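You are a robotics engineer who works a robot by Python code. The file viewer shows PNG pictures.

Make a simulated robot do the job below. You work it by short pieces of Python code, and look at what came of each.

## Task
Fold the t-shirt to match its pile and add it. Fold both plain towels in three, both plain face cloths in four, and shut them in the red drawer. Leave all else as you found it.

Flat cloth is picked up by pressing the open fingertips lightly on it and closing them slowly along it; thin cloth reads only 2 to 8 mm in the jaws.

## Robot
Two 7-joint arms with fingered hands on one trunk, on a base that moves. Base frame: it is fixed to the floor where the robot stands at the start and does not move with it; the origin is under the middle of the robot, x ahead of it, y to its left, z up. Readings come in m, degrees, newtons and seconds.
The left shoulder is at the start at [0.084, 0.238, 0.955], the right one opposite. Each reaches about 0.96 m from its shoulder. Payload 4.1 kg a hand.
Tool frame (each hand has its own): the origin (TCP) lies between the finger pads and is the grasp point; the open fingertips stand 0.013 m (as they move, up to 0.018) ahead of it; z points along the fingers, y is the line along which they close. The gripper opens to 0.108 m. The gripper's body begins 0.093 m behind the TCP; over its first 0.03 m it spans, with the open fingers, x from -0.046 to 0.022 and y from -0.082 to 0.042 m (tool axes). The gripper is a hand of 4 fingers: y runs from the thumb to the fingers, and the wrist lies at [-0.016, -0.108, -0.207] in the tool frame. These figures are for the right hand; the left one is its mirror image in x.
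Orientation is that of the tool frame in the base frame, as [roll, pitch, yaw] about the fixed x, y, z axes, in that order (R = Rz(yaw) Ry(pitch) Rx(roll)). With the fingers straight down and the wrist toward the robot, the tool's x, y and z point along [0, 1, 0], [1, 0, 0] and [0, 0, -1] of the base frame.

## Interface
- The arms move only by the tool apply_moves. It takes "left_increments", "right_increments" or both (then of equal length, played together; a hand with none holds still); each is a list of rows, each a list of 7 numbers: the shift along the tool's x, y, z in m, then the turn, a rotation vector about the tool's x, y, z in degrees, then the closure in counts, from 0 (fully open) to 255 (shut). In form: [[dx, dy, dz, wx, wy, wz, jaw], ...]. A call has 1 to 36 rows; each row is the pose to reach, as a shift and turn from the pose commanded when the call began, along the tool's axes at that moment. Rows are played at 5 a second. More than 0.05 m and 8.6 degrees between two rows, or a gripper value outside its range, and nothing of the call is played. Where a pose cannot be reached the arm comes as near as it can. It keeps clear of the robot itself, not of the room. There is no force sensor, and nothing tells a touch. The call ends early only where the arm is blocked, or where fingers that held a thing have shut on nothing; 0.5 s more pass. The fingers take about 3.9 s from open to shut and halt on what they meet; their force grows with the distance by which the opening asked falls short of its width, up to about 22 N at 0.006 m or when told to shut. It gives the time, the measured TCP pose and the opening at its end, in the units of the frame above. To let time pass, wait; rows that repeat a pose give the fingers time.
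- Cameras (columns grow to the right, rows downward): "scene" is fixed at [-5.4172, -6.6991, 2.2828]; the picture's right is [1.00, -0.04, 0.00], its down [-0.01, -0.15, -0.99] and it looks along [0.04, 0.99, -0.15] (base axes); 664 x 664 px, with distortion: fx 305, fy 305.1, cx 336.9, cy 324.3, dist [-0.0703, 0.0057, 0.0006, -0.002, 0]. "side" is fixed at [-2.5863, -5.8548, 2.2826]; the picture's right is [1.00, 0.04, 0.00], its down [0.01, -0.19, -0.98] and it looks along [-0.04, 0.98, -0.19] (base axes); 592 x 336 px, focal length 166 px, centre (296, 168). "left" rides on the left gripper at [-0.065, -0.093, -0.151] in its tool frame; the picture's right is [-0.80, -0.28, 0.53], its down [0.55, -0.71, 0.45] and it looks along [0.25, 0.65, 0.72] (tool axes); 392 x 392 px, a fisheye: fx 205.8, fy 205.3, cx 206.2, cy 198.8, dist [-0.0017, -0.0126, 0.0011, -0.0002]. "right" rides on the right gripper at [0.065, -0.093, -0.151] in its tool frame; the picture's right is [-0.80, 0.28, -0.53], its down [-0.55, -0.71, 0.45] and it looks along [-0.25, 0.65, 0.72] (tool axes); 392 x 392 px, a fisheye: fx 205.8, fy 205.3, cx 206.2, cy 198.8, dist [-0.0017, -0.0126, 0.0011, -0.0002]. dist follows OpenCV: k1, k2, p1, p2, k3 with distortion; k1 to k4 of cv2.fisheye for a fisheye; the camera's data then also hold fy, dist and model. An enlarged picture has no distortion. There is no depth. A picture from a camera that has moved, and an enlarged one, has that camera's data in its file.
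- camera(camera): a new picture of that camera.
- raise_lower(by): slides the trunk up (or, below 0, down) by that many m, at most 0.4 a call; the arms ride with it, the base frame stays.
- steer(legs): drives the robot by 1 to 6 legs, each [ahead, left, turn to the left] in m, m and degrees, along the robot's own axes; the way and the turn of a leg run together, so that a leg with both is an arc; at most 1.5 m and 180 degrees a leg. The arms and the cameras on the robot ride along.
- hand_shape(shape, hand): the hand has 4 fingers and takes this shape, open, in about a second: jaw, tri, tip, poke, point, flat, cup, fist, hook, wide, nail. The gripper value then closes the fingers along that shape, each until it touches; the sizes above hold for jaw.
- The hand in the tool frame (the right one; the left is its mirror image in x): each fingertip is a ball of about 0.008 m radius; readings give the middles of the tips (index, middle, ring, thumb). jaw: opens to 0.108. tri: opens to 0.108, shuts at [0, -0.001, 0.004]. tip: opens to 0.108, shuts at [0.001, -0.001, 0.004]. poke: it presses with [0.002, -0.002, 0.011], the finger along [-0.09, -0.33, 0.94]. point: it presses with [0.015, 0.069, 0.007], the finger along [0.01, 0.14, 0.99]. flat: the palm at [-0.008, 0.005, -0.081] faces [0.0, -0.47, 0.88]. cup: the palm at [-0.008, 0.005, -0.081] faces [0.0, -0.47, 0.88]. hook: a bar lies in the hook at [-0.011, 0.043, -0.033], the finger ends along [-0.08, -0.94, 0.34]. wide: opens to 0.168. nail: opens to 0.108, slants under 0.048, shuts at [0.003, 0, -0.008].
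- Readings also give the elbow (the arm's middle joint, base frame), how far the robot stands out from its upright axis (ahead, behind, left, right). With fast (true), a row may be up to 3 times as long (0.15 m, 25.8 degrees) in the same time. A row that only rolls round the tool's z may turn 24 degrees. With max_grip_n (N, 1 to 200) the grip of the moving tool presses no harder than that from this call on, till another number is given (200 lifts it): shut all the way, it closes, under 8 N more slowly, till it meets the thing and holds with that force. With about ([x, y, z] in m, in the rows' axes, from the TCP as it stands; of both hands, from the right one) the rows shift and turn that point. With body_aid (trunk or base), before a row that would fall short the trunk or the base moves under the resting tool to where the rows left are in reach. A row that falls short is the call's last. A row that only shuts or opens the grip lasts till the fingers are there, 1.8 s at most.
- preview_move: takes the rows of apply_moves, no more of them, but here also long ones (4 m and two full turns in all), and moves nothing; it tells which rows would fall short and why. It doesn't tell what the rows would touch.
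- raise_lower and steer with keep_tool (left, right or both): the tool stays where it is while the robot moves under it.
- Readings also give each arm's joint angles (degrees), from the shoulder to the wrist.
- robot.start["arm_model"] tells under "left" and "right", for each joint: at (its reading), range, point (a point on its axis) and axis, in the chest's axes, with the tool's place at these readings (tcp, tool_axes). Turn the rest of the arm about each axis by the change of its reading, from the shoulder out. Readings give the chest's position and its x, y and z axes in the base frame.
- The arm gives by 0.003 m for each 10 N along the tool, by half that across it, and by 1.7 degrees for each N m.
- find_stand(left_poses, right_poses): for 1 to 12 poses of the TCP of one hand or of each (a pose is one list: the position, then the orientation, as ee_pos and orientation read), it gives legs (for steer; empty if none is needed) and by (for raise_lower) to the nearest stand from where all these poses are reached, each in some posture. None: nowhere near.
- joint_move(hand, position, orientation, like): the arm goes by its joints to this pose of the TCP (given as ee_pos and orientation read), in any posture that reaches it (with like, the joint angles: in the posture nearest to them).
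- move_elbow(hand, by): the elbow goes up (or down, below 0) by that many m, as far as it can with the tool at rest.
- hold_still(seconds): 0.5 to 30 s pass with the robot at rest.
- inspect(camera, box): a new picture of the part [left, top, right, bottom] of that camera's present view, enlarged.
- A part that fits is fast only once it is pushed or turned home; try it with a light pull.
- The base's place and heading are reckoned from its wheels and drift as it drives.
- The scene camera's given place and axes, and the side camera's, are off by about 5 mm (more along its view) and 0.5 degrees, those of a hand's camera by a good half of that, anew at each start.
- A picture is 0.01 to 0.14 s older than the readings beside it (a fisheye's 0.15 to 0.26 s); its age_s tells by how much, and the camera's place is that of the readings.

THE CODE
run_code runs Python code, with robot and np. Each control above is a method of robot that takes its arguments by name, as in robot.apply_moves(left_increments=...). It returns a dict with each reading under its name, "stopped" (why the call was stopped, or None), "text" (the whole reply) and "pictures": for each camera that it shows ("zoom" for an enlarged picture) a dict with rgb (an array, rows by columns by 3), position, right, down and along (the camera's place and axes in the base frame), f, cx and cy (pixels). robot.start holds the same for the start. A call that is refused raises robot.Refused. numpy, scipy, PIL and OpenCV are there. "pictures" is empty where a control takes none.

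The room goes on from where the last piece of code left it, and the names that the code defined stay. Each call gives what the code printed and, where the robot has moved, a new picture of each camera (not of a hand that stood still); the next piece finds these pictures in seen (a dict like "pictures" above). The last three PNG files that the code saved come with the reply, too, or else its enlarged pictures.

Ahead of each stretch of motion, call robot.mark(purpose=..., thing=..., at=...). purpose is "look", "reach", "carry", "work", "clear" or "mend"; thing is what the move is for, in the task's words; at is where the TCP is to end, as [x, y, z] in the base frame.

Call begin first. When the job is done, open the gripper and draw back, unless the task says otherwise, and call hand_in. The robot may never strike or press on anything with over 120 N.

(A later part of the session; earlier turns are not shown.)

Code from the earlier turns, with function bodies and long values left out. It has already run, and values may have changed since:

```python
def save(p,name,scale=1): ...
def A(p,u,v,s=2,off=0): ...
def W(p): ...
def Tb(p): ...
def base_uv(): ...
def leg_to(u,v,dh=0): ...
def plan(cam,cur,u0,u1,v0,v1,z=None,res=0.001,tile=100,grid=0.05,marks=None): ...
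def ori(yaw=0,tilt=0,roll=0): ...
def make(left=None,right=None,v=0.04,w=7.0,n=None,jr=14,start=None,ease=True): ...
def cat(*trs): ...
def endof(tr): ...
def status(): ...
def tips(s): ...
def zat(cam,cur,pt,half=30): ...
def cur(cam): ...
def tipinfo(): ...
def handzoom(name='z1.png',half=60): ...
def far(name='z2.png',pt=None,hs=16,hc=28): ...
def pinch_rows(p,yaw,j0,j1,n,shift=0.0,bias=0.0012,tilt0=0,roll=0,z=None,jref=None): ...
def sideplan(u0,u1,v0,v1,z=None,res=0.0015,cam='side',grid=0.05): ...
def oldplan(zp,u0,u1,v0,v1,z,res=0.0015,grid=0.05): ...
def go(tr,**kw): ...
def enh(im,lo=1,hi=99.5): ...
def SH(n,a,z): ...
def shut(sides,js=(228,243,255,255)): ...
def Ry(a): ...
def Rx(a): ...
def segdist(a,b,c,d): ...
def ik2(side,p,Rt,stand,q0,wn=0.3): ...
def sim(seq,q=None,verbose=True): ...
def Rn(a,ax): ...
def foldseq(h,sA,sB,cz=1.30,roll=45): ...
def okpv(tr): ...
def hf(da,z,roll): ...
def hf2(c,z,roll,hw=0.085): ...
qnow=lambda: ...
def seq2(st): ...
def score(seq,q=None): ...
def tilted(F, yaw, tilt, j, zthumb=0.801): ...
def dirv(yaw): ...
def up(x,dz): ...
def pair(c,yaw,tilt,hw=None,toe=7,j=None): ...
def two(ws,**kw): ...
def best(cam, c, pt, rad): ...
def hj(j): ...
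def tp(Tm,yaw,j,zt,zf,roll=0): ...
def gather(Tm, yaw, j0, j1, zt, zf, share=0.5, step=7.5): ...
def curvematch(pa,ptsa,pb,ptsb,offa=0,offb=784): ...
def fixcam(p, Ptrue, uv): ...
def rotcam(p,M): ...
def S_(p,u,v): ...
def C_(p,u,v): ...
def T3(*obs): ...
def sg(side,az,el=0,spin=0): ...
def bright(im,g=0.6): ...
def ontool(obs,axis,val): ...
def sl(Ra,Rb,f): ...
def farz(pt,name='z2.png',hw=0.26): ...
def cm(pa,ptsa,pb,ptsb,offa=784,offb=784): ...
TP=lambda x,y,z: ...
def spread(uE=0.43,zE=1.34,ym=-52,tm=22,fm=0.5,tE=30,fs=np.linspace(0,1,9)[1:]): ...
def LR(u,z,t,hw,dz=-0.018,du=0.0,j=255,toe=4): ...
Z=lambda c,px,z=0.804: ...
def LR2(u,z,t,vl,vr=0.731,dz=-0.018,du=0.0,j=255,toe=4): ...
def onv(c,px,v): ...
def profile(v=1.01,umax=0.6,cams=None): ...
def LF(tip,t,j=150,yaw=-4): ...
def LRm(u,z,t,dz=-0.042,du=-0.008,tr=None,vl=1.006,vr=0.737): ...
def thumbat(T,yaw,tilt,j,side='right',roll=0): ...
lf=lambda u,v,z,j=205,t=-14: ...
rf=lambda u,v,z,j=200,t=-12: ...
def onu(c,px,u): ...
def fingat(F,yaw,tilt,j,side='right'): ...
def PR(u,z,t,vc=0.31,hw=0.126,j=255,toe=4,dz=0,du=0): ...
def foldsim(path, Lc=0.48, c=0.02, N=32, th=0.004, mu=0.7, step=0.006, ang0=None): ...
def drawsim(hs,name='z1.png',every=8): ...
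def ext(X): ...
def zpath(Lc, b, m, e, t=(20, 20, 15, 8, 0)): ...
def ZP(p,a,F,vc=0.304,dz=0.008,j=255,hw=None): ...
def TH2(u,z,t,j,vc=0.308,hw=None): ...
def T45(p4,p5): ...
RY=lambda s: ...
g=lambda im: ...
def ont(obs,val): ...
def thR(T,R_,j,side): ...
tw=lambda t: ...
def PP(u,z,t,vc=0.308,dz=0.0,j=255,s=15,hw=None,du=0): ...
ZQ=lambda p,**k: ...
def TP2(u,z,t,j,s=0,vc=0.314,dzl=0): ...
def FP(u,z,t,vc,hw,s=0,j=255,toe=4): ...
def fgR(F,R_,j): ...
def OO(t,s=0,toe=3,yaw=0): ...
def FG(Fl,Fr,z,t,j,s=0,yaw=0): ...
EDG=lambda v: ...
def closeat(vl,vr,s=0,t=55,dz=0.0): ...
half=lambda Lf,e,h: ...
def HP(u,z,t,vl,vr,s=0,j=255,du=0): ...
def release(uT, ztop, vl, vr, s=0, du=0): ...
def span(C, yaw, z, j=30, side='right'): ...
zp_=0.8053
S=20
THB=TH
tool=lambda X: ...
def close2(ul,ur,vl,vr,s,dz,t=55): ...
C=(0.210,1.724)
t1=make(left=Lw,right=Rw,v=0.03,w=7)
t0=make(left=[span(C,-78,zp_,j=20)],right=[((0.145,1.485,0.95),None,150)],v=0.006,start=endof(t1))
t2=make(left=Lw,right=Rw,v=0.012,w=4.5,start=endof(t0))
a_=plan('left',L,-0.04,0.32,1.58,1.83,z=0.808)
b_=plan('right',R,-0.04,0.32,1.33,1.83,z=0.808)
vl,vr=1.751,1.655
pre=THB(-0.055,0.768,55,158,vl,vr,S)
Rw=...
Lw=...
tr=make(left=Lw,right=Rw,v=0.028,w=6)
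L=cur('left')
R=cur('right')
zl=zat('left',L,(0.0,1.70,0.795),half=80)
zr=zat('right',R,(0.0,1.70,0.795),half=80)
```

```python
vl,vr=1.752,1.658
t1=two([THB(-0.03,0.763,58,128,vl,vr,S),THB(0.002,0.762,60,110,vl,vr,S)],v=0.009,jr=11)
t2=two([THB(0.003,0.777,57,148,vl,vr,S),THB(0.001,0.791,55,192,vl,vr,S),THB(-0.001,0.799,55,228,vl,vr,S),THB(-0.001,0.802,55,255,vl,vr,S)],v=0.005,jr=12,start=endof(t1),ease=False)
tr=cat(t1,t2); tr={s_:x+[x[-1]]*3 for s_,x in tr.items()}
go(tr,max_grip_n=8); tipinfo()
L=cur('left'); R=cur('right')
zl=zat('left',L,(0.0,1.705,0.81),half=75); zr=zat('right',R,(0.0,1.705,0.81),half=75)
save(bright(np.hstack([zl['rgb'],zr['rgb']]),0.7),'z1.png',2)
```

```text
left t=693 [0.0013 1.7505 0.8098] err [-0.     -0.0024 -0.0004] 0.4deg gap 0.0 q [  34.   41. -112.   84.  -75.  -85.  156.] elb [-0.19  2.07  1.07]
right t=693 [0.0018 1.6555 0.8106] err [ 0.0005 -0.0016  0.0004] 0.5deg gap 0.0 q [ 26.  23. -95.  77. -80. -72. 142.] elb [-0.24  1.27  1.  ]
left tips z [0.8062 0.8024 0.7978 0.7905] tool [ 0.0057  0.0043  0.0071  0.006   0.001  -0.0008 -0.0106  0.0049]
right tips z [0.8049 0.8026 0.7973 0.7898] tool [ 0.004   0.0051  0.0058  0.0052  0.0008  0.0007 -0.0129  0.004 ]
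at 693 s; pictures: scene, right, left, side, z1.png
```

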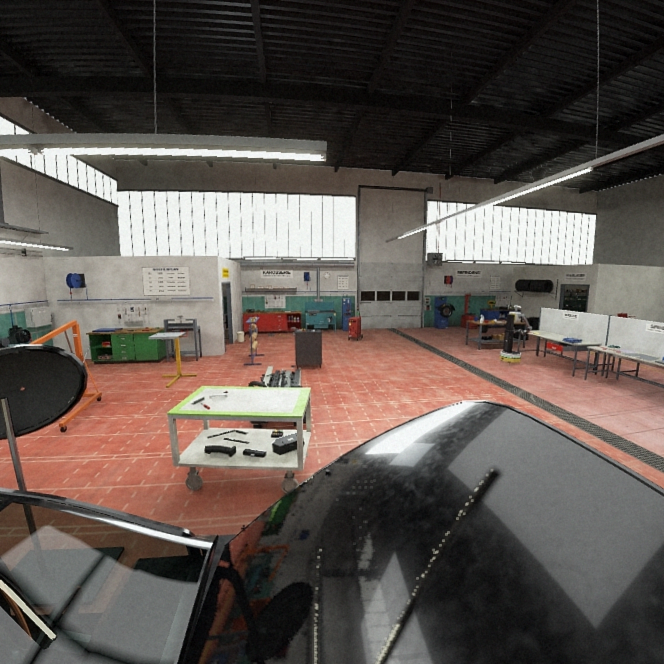

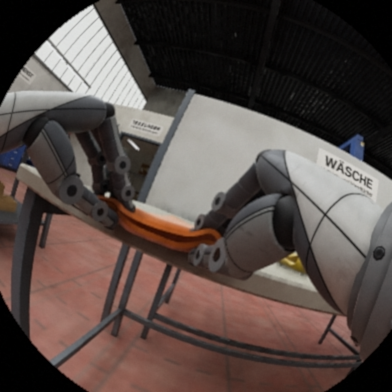

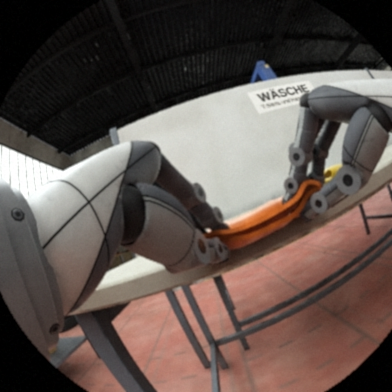

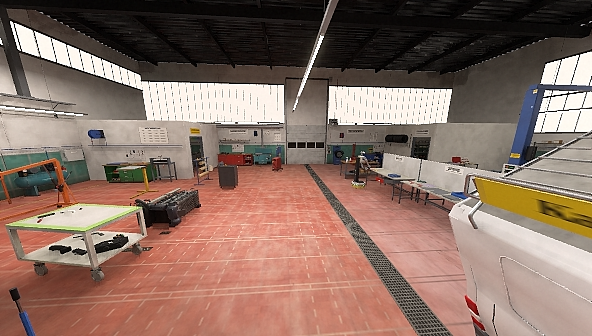

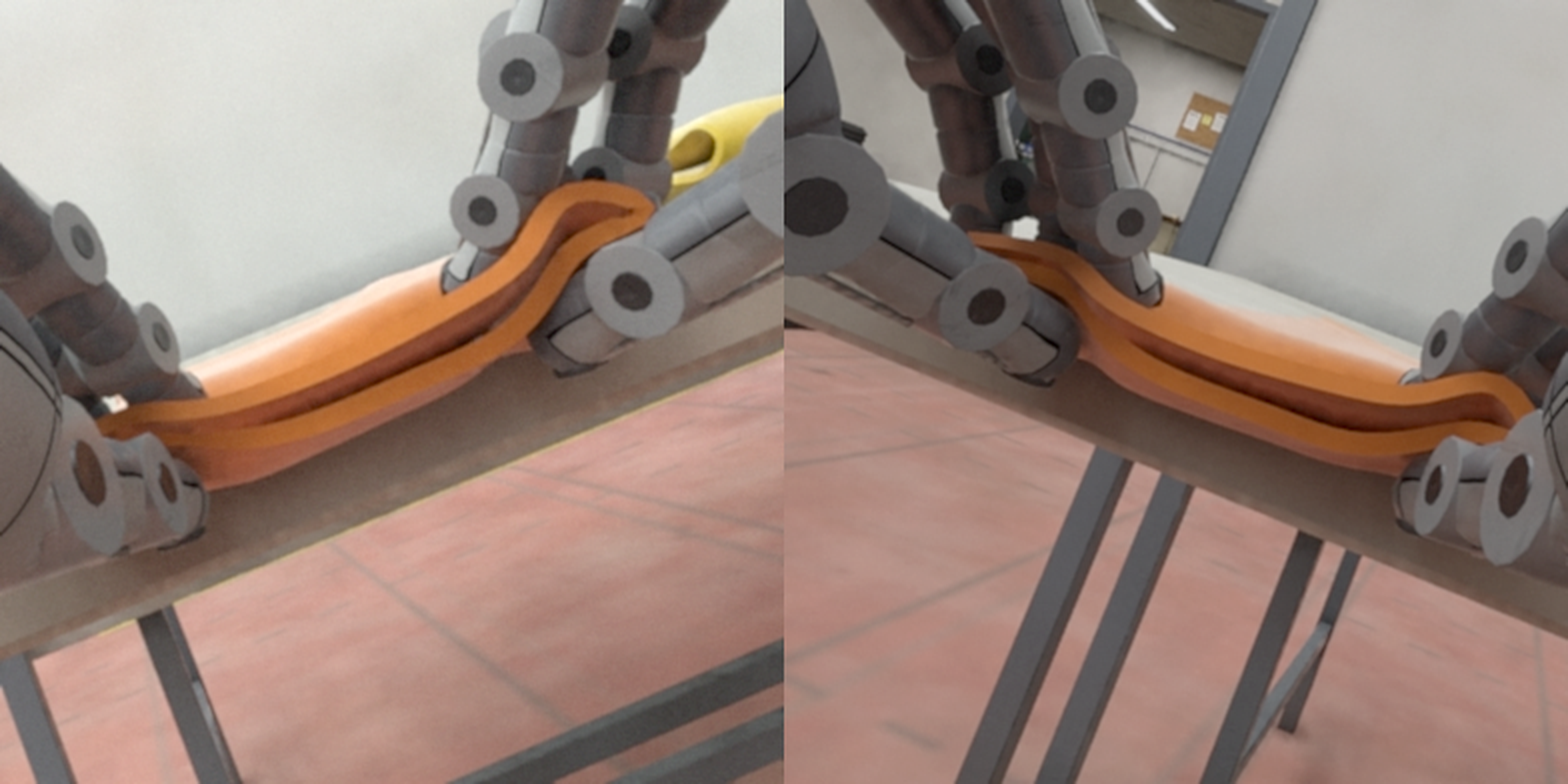

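```python
import inspect as _i
status()
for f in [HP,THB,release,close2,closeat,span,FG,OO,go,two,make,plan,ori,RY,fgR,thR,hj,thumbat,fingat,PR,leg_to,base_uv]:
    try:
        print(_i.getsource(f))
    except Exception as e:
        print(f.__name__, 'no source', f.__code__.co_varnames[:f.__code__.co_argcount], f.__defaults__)
```

```text
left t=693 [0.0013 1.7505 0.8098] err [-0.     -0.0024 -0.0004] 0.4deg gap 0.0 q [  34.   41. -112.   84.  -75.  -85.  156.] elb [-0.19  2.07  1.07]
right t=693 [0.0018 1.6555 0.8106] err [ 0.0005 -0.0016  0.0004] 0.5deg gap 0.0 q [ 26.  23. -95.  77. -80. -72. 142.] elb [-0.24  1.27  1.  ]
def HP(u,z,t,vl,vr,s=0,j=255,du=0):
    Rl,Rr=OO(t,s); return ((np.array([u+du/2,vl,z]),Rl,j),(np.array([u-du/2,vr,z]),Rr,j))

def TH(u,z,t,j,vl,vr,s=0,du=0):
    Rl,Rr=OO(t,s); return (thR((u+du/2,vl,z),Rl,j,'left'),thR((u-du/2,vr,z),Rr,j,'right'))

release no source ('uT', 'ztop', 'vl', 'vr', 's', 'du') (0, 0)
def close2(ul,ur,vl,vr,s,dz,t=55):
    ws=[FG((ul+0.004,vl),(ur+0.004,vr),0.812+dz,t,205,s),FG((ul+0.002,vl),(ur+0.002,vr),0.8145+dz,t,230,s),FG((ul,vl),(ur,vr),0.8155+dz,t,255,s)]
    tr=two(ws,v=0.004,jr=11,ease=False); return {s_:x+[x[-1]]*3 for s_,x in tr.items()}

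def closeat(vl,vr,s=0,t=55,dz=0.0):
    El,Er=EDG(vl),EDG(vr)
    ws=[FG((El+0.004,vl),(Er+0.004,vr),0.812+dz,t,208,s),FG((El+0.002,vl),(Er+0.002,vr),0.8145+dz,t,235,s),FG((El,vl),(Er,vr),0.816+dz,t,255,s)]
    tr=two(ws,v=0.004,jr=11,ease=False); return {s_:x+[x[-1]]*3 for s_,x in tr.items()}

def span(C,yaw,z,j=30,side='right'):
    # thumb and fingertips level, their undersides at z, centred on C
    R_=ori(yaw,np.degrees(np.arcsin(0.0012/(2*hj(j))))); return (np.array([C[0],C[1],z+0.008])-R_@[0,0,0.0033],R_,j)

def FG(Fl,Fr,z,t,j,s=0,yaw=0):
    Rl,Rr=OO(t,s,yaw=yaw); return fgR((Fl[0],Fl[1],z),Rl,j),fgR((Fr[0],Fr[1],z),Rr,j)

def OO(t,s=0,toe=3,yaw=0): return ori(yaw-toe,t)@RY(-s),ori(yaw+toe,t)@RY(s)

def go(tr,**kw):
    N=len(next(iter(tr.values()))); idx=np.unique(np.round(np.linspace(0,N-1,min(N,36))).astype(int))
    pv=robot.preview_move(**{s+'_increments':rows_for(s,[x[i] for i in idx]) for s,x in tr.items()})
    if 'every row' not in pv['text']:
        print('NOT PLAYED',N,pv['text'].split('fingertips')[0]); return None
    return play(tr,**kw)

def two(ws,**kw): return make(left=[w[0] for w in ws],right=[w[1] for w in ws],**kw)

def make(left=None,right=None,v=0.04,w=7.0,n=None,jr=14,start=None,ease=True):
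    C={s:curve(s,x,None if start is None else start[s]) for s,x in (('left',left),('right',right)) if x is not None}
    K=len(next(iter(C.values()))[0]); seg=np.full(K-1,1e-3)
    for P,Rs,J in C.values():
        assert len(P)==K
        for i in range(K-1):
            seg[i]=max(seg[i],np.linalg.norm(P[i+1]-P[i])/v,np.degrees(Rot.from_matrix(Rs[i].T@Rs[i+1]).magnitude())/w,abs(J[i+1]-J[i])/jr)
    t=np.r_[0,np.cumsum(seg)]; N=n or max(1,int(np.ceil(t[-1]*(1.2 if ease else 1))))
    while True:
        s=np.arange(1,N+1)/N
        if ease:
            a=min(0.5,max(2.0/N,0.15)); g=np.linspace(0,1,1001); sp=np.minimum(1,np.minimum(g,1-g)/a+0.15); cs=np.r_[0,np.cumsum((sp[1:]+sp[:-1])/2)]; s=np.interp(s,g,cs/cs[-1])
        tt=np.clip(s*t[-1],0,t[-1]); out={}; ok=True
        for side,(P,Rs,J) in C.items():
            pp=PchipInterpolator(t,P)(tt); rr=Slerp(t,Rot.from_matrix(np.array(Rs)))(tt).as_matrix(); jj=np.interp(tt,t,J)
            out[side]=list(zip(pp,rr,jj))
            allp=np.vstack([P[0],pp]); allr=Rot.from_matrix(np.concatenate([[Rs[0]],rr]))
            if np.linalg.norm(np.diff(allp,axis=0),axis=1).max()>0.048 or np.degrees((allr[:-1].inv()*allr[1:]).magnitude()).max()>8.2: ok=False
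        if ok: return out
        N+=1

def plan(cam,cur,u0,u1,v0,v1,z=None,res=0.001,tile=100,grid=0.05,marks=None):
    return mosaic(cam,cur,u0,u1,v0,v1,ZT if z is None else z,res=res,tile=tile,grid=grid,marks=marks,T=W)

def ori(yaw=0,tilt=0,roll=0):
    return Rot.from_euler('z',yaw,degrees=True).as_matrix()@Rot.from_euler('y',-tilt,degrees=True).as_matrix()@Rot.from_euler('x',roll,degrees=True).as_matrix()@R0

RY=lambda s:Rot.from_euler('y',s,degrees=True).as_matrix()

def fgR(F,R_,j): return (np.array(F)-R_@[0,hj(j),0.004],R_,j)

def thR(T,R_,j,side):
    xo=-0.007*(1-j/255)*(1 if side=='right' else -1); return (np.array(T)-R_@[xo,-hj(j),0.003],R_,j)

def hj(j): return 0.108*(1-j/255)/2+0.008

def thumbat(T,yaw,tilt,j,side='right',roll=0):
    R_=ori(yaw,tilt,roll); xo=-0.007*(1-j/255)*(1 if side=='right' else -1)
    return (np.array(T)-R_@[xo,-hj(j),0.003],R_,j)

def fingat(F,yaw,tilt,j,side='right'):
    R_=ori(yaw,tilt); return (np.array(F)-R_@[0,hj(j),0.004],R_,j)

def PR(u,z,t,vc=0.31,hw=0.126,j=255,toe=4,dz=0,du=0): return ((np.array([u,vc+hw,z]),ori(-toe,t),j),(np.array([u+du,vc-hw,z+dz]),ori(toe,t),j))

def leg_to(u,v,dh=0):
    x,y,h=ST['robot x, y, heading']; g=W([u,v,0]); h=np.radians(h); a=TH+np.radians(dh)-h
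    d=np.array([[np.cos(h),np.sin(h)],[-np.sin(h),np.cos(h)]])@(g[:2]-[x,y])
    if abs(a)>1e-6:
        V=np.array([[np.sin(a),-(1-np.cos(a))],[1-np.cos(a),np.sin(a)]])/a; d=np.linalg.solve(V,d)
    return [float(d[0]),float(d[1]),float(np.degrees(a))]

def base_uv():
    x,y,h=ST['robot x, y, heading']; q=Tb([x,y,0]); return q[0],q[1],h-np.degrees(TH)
at 693 s; pictures: none, as the robot has not moved
```

```python
vl,vr=1.752,1.658
u0=0.002
robot.mark(purpose='work',thing='orange face cloth',at=[float(x) for x in W([0.205,1.69,0.87])])
ws=[HP(u0+x,0.803+z,t,vl+dv,vr+dv,S,du=d) for x,z,t,dv,d in [(0.008,0.045,49,0,0),(0.05,0.088,37,-0.003,0),(0.122,0.11,21,-0.009,0.001),(0.176,0.09,9,-0.015,0.003),(0.203,0.068,3,-0.018,0.004)]]
r=go(two(ws,v=0.018,w=5))
status()
```

```text
left t=698 [0.2067 1.732  0.8711] err [-0.0003 -0.002   0.0001] 0.4deg gap 0.0 q [  70.   47. -114.   91.   -2.  -28.  139.] elb [-0.06  2.05  1.26]
right t=698 [0.2037 1.6389 0.871 ] err [ 0.0007 -0.0011  0.    ] 0.6deg gap 0.0 q [ 55.  30. -84.  88.  15. -45. 101.] elb [-0.08  1.26  1.14]
left t=698 [0.2067 1.732  0.8711] err [-0.0003 -0.002   0.0001] 0.4deg gap 0.0 q [  70.   47. -114.   91.   -2.  -28.  139.] elb [-0.06  2.05  1.26]
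right t=698 [0.2037 1.6389 0.871 ] err [ 0.0007 -0.0011  0.    ] 0.6deg gap 0.0 q [ 55.  30. -84.  88.  15. -45. 101.] elb [-0.08  1.26  1.14]
at 698 s; pictures: scene, right, left, side
```

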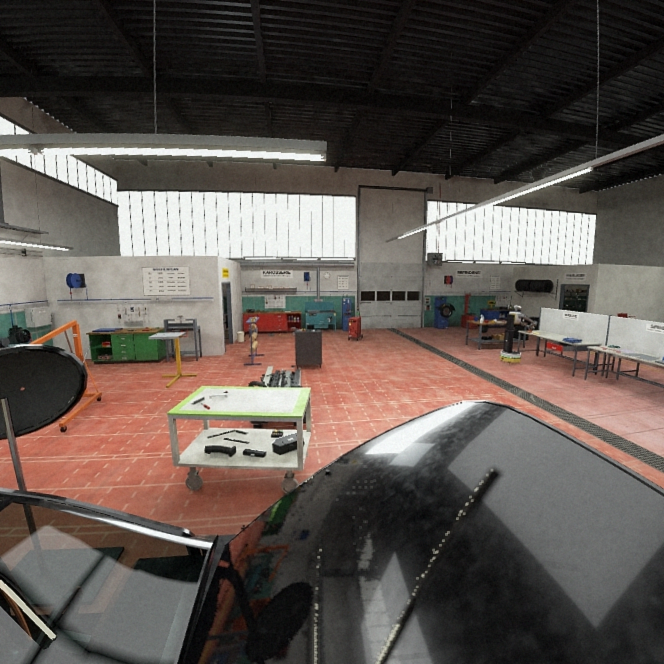

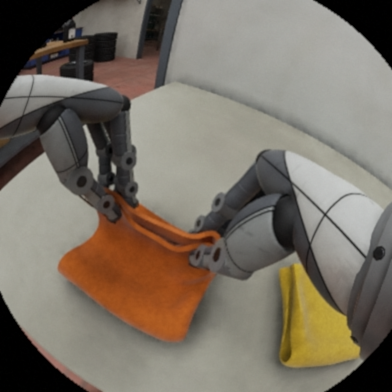

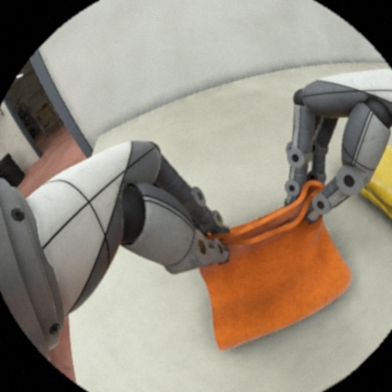

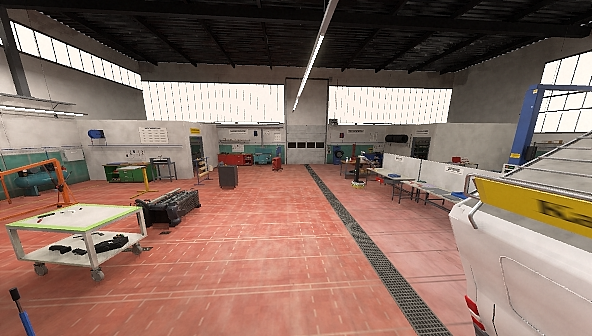

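```python
cl=cur('left'); cr=cur('right')
a=plan('left',cl,0.0,0.38,1.52,1.86,z=0.806,res=0.0006)
b=plan('right',cr,0.0,0.38,1.52,1.86,z=0.806,res=0.0006)
save(np.hstack([a,b]),'pl',1)
handzoom('hz',90)
```

```text
Traceback (most recent call last):
  File "code249", line 4, in <module>
    save(np.hstack([a,b]),'pl',1)
    ~~~~^^^^^^^^^^^^^^^^^^^^^^^^^
  File "code1", line 9, in save
    im.save(name)
    ~~~~~~~^^^^^^
ValueError: unknown file extension:
at 698 s; pictures: 2432_zoom.png, 2433_zoom.png, 2434_zoom.png
```

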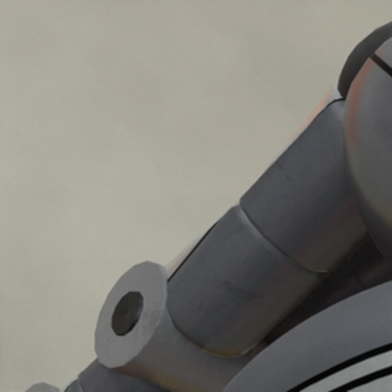

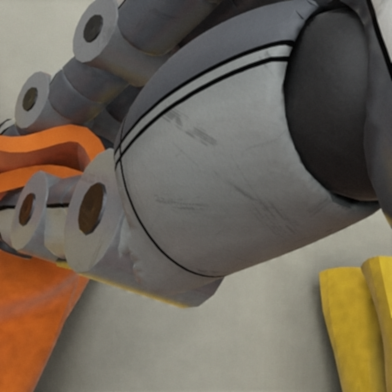

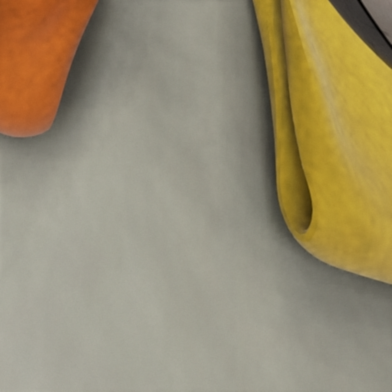

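```python
save(np.hstack([a,b]),'pl.png',1)
```

```text
at 698 s; pictures: pl.png
```

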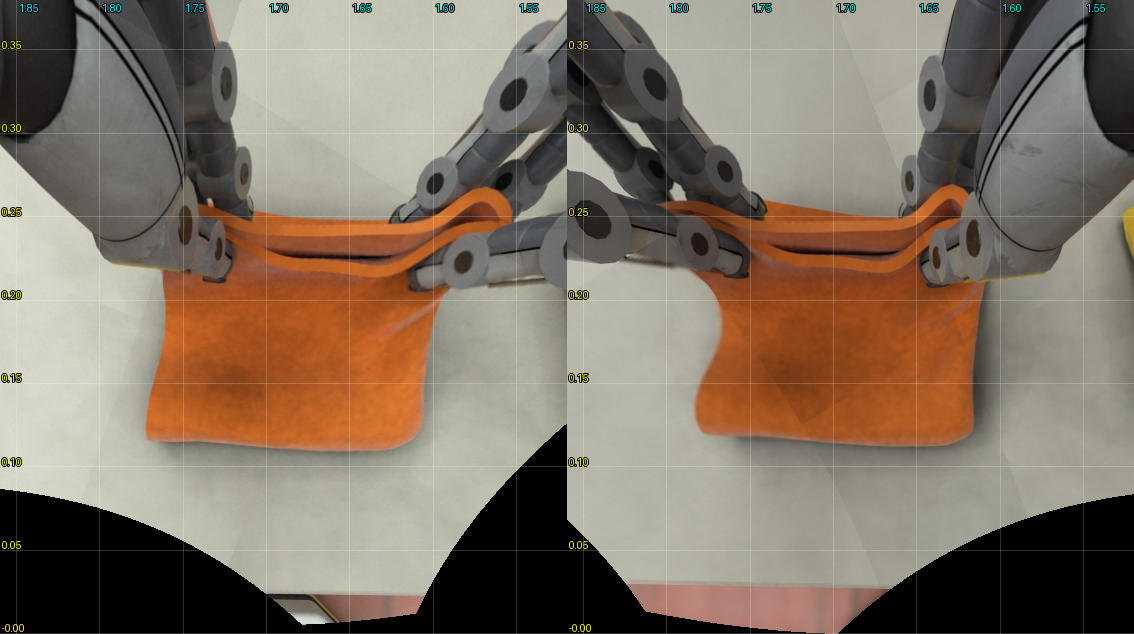

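```python
zl=zat('left',cl,W([0.25,1.68,0.82]),half=70); zr=zat('right',cr,W([0.25,1.68,0.82]),half=70)
save(np.hstack([zl['rgb'],zr['rgb']]),'z1.png',2)
print(Tb(cl['position']),Tb(cr['position']))
```

```text
[0.1053 1.7311 1.0287] [0.103  1.6429 1.0326]
at 698 s; pictures: z1.png
```

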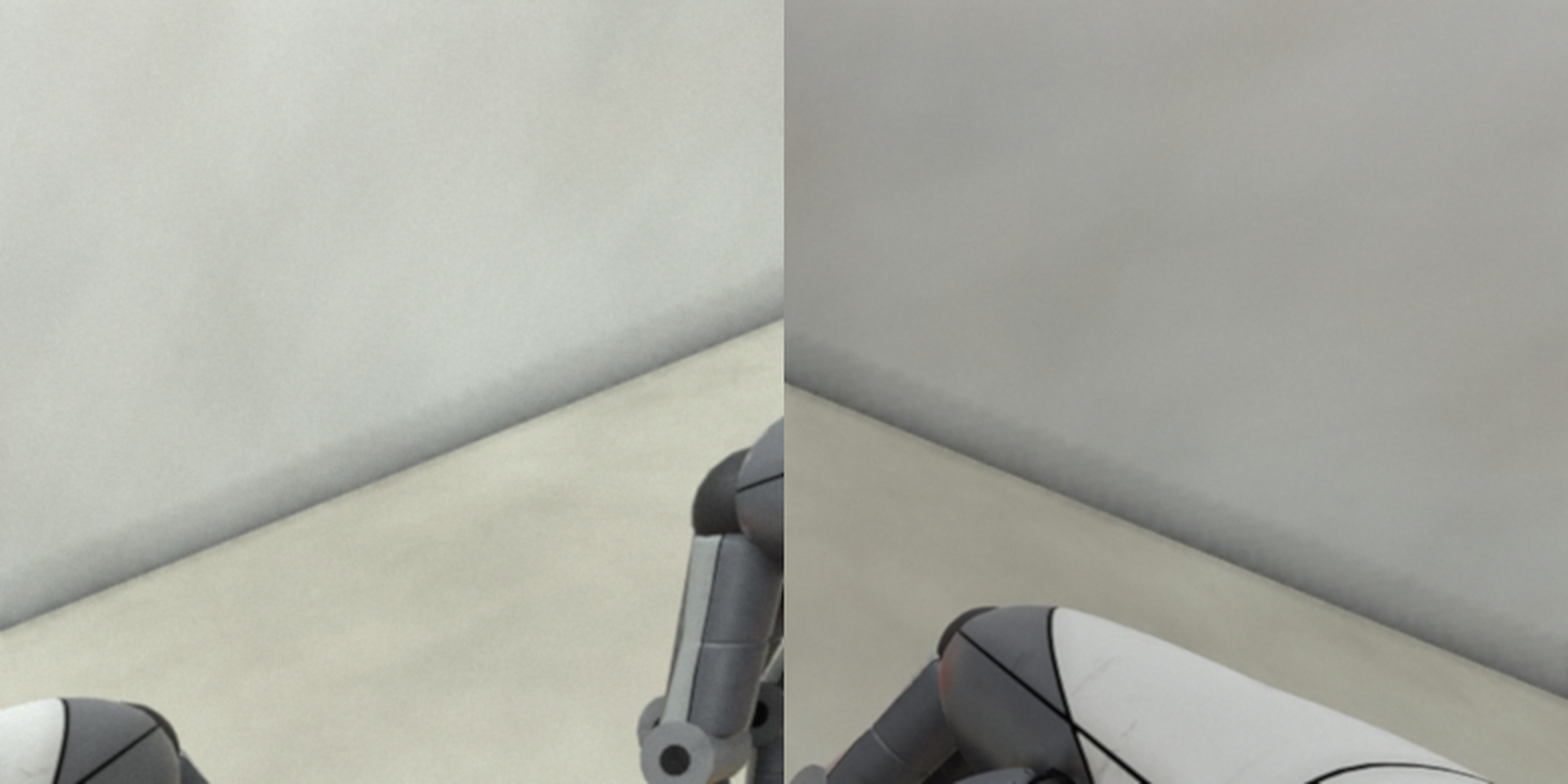

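```python
zl=zat('left',cl,[0.25,1.68,0.81],half=55); zr=zat('right',cr,[0.25,1.68,0.81],half=55)
save(np.hstack([zl['rgb'],zr['rgb']]),'z1.png',2)
```

```text
at 698 s; pictures: z1.png
```

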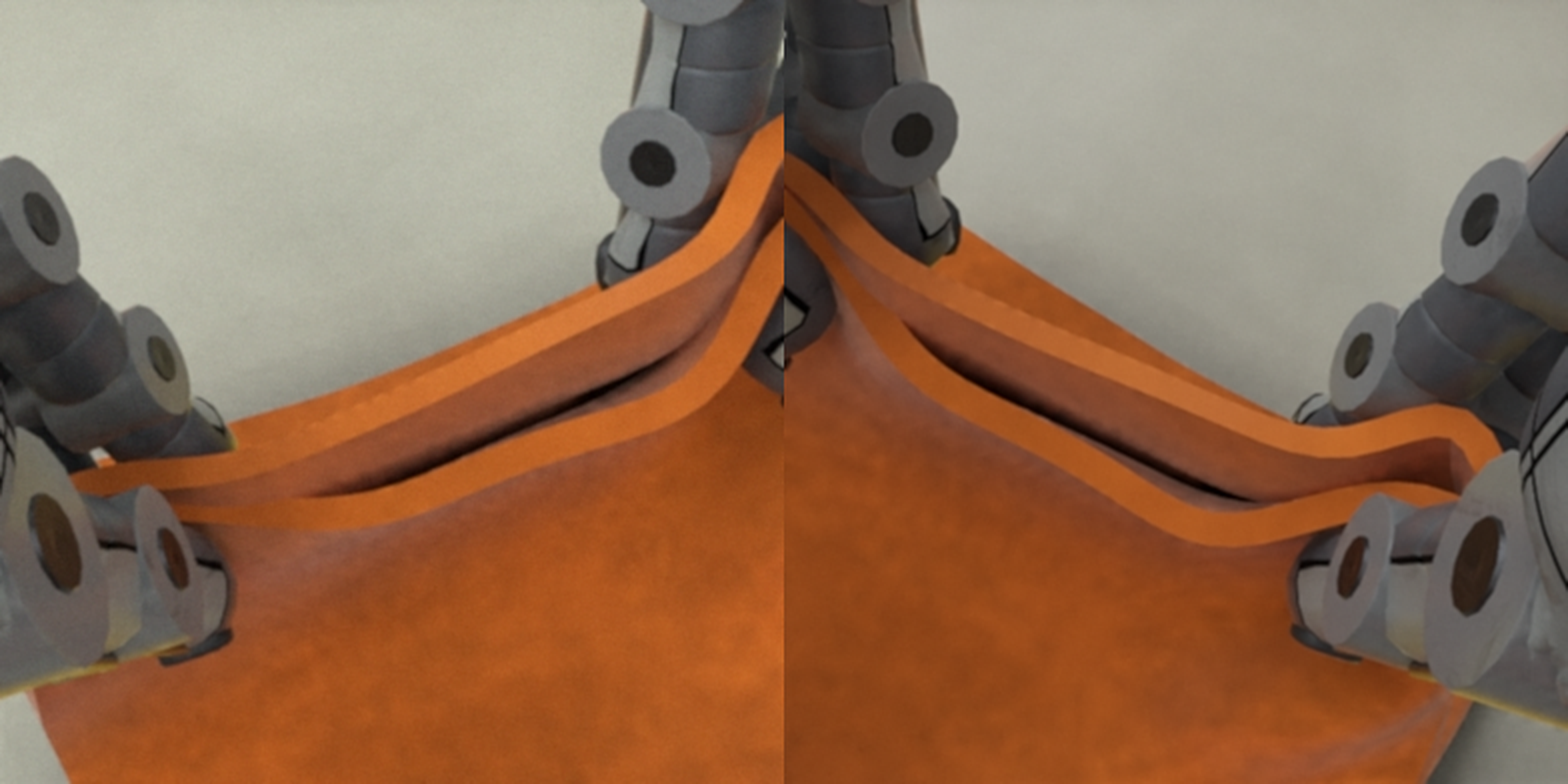

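```python
tr=release(0.229,0.818,1.733,1.639,S,0.009)
for s in tr:
    print(s,len(tr[s]))
    for p,R_,j in tr[s][::2]:
        th=p+R_@[0,-hj(j),0.003]; fg=p+R_@[0,hj(j),0.004]
        print(p.round(3),round(j),'th',th.round(3),'fg',fg.round(3),'tilt',round(np.degrees(np.arcsin(R_[2,1])),1))
```

```text
left 15
[0.21  1.734 0.868] 255 th [0.202 1.733 0.864] fg [0.218 1.732 0.864] tilt 2.3
[0.224 1.733 0.851] 255 th [0.216 1.732 0.849] fg [0.232 1.731 0.848] tilt -0.7
[0.234 1.733 0.84 ] 255 th [0.225 1.732 0.837] fg [0.241 1.731 0.836] tilt -2.0
[0.233 1.733 0.839] 235 th [0.22  1.732 0.836] fg [0.245 1.731 0.835] tilt 1.3
[0.229 1.732 0.837] 216 th [0.213 1.732 0.832] fg [0.246 1.73  0.835] tilt 6.7
[0.229 1.732 0.833] 200 th [0.21  1.732 0.826] fg [0.249 1.729 0.835] tilt 14.0
[0.232 1.731 0.834] 180 th [0.21  1.731 0.825] fg [0.256 1.728 0.836] tilt 14.5
[0.238 1.73  0.836] 160 th [0.211 1.731 0.826] fg [0.266 1.727 0.84 ] tilt 15.0
right 15
[0.205 1.64  0.868] 255 th [0.197 1.64  0.864] fg [0.213 1.642 0.864] tilt 2.3
[0.215 1.639 0.851] 255 th [0.207 1.64  0.849] fg [0.223 1.641 0.848] tilt -0.7
[0.224 1.639 0.84 ] 255 th [0.216 1.64  0.837] fg [0.232 1.641 0.836] tilt -2.0
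[0.224 1.639 0.839] 235 th [0.211 1.64  0.836] fg [0.236 1.641 0.835] tilt 1.3
[0.22  1.64  0.837] 216 th [0.204 1.64  0.832] fg [0.237 1.642 0.835] tilt 6.7
[0.22  1.64  0.833] 200 th [0.201 1.64  0.826] fg [0.24  1.643 0.835] tilt 14.0
[0.223 1.641 0.834] 180 th [0.201 1.641 0.825] fg [0.247 1.644 0.836] tilt 14.5
[0.229 1.642 0.836] 160 th [0.202 1.641 0.826] fg [0.257 1.645 0.84 ] tilt 15.0
at 698 s; pictures: none, as the robot has not moved
```

```python
r=go(tr)
status()
handzoom('z1.png',60)
```

```text
left t=701 [0.2377 1.7283 0.8362] err [ 0.0001 -0.0019 -0.0002] 0.2deg gap 0.0421 q [ 56.  42. -99.  78. -22. -28. 140.] elb [-0.09  2.04  1.18]
right t=701 [0.2293 1.6405 0.8362] err [ 0.0007 -0.0013 -0.0002] 0.4deg gap 0.0395 q [ 46.  25. -79.  75.  -9. -37. 107.] elb [-0.12  1.28  1.08]
left t=701 [0.2377 1.7283 0.8362] err [ 0.0001 -0.0019 -0.0002] 0.2deg gap 0.0421 q [ 56.  42. -99.  78. -22. -28. 140.] elb [-0.09  2.04  1.18]
right t=701 [0.2293 1.6405 0.8362] err [ 0.0007 -0.0013 -0.0002] 0.4deg gap 0.0395 q [ 46.  25. -79.  75.  -9. -37. 107.] elb [-0.12  1.28  1.08]
at 701 s; pictures: scene, right, left, side, z1.png
```

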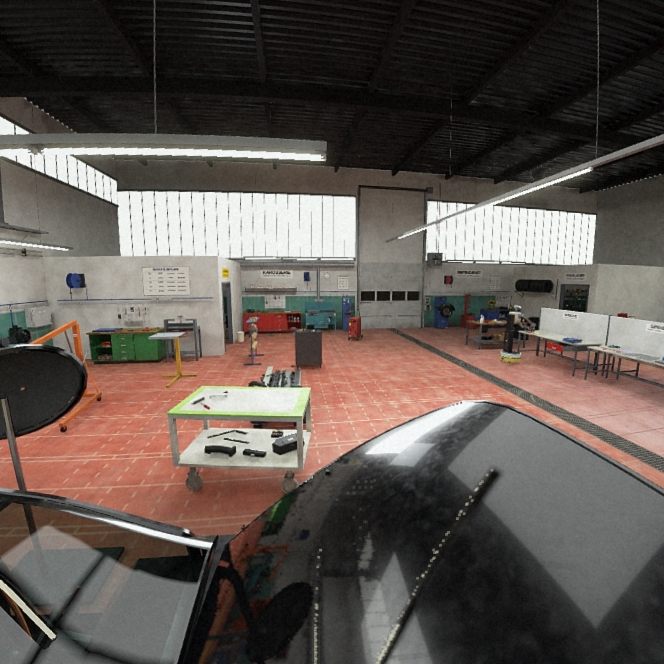

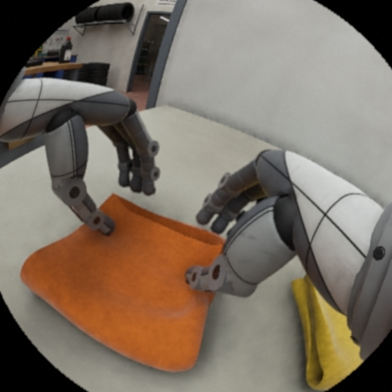

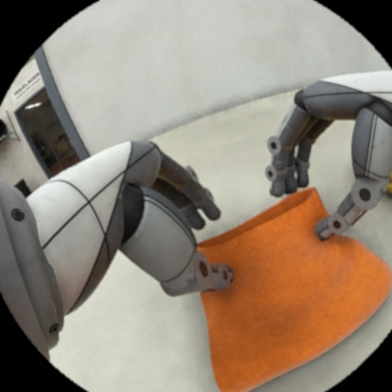

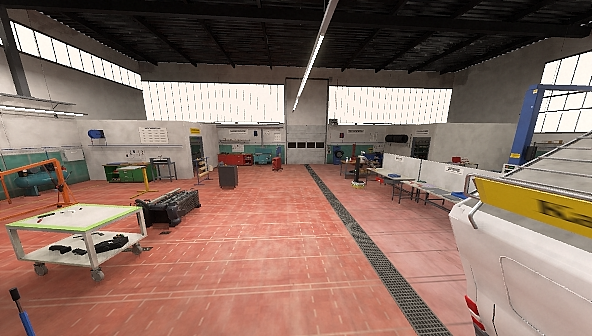

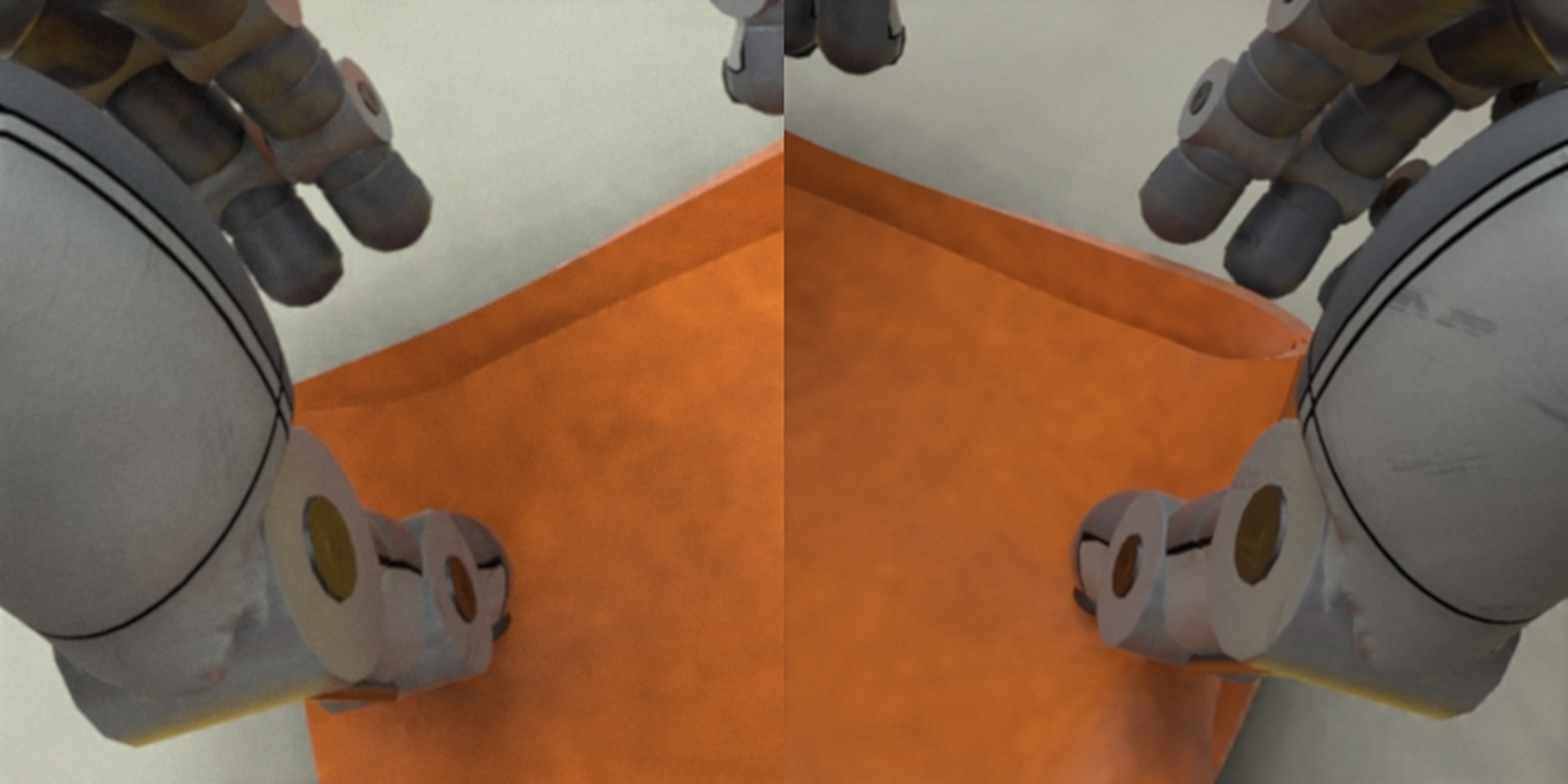

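```python
cl=cur('left'); cr=cur('right')
a=plan('left',cl,0.0,0.36,1.50,1.84,z=0.816,res=0.0006)
b=plan('right',cr,0.0,0.36,1.36,1.84,z=0.816,res=0.0006)
save(np.hstack([a,b]),'pl.png',1)
```

```text
at 701 s; pictures: pl.png
```

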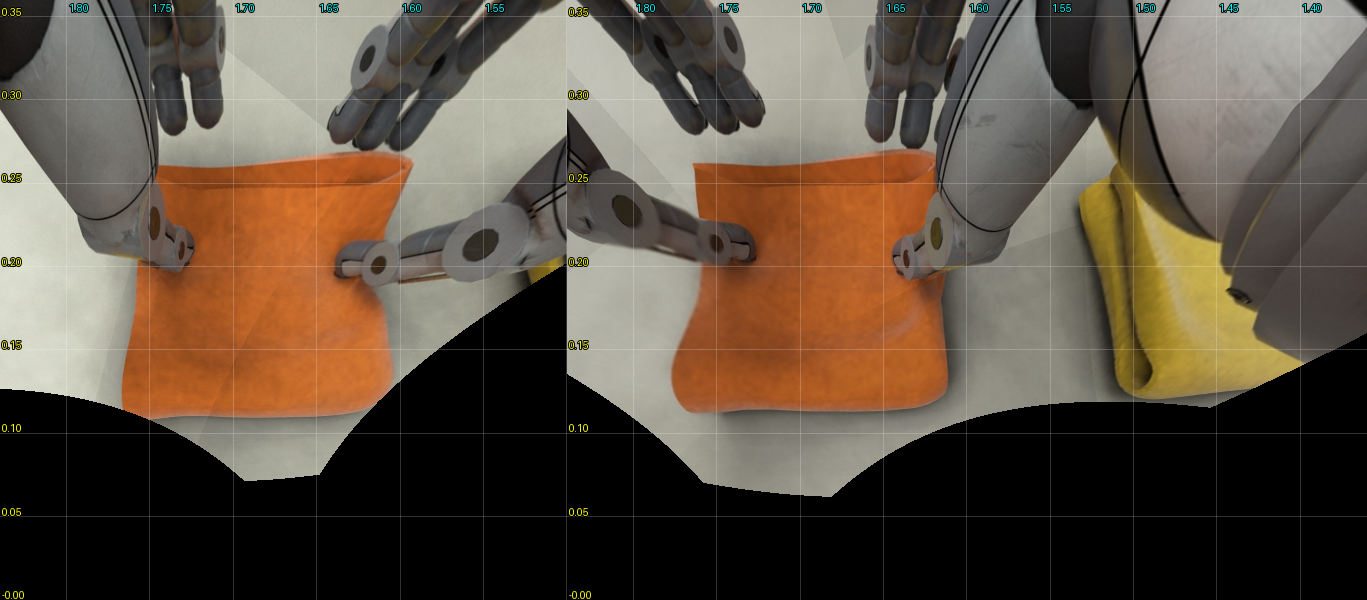

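```python
S2=11
robot.mark(purpose='reach',thing='folded face cloths',at=[float(x) for x in W([0.11,1.69,0.86])])
ws=[FG((0.262,1.726),(0.252,1.635),0.865,11,150,19),
    FG((0.215,1.71),(0.215,1.55),0.885,4,110,15),
    FG((0.152,1.69),(0.163,1.445),0.862,-2,75,S2)]
tr=two(ws,v=0.03,w=6)
print(len(tr['left']))
r=go(tr)
status()
cl=cur('left'); cr=cur('right')
a=plan('left',cl,0.0,0.34,1.52,1.84,z=0.816,res=0.0006)
b=plan('right',cr,0.0,0.34,1.30,1.62,z=0.816,res=0.0006)
save(np.hstack([a,b]),'pl.png',1)
```

```text
11
left t=704 [0.1061 1.691  0.8673] err [-0.     -0.0021 -0.0002] 0.3deg gap 0.077 q [  75.   43. -119.  110.   11.  -50.  132.] elb [-0.04  2.02  1.28]
right t=704 [0.118  1.4398 0.8674] err [ 0.0009 -0.002  -0.0001] 0.2deg gap 0.079 q [ 50.  56. -87. 110.  17. -47.  96.] elb [-0.16  1.11  1.2 ]
left t=704 [0.1061 1.691  0.8673] err [-0.     -0.0021 -0.0002] 0.3deg gap 0.077 q [  75.   43. -119.  110.   11.  -50.  132.] elb [-0.04  2.02  1.28]
right t=704 [0.118  1.4398 0.8674] err [ 0.0009 -0.002  -0.0001] 0.2deg gap 0.079 q [ 50.  56. -87. 110.  17. -47.  96.] elb [-0.16  1.11  1.2 ]
at 704 s; pictures: scene, right, left, side, pl.png
```

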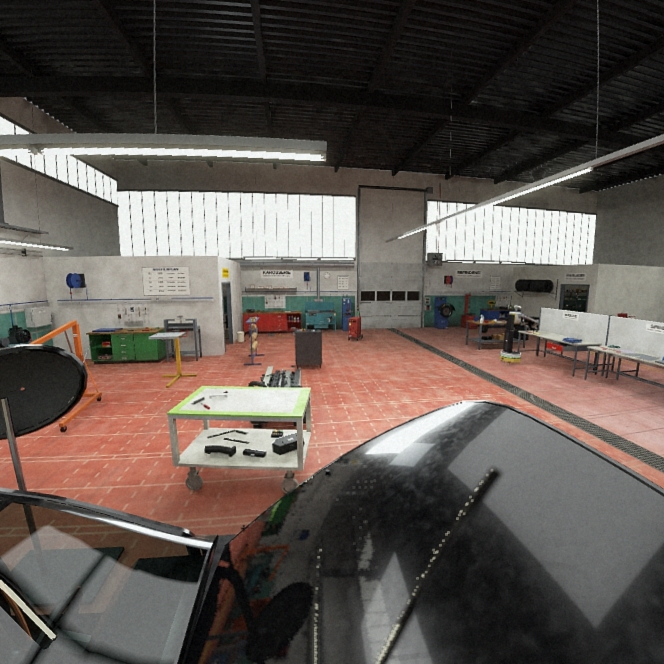

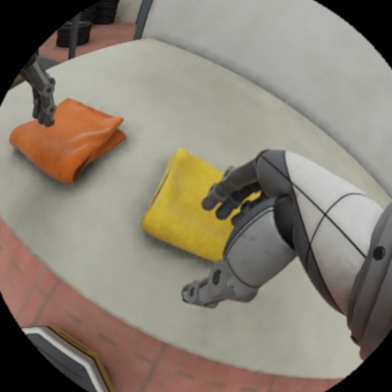

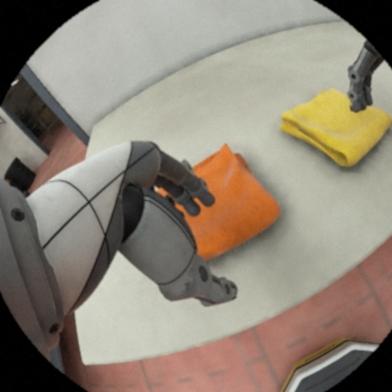

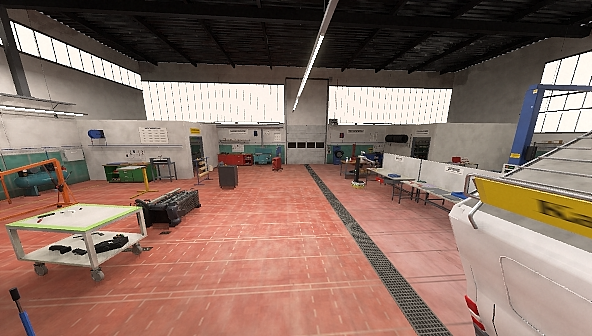

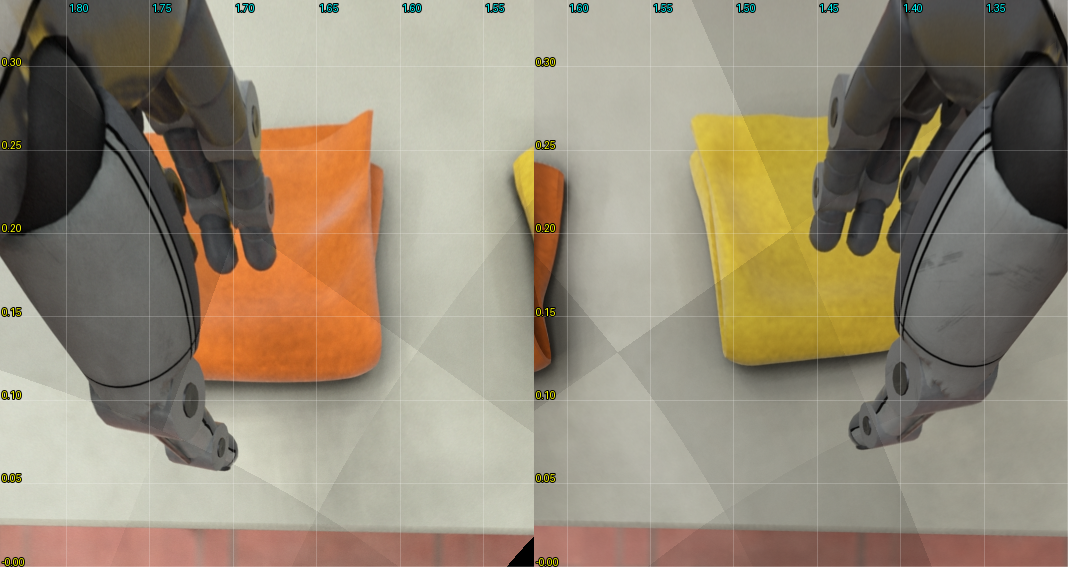

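```python
zl=zat('left',cl,[0.195,1.445,0.82],half=62); zr=zat('right',cr,[0.185,1.69,0.82],half=62)
save(np.hstack([zl['rgb'],zr['rgb']]),'z1.png',2)
a=plan('right',cr,0.06,0.34,1.54,1.84,z=0.816,res=0.0006)
b=plan('left',cl,0.06,0.34,1.30,1.60,z=0.816,res=0.0006)
save(np.hstack([a,b]),'pl.png',1)
```

```text
at 704 s; pictures: z1.png, pl.png
```

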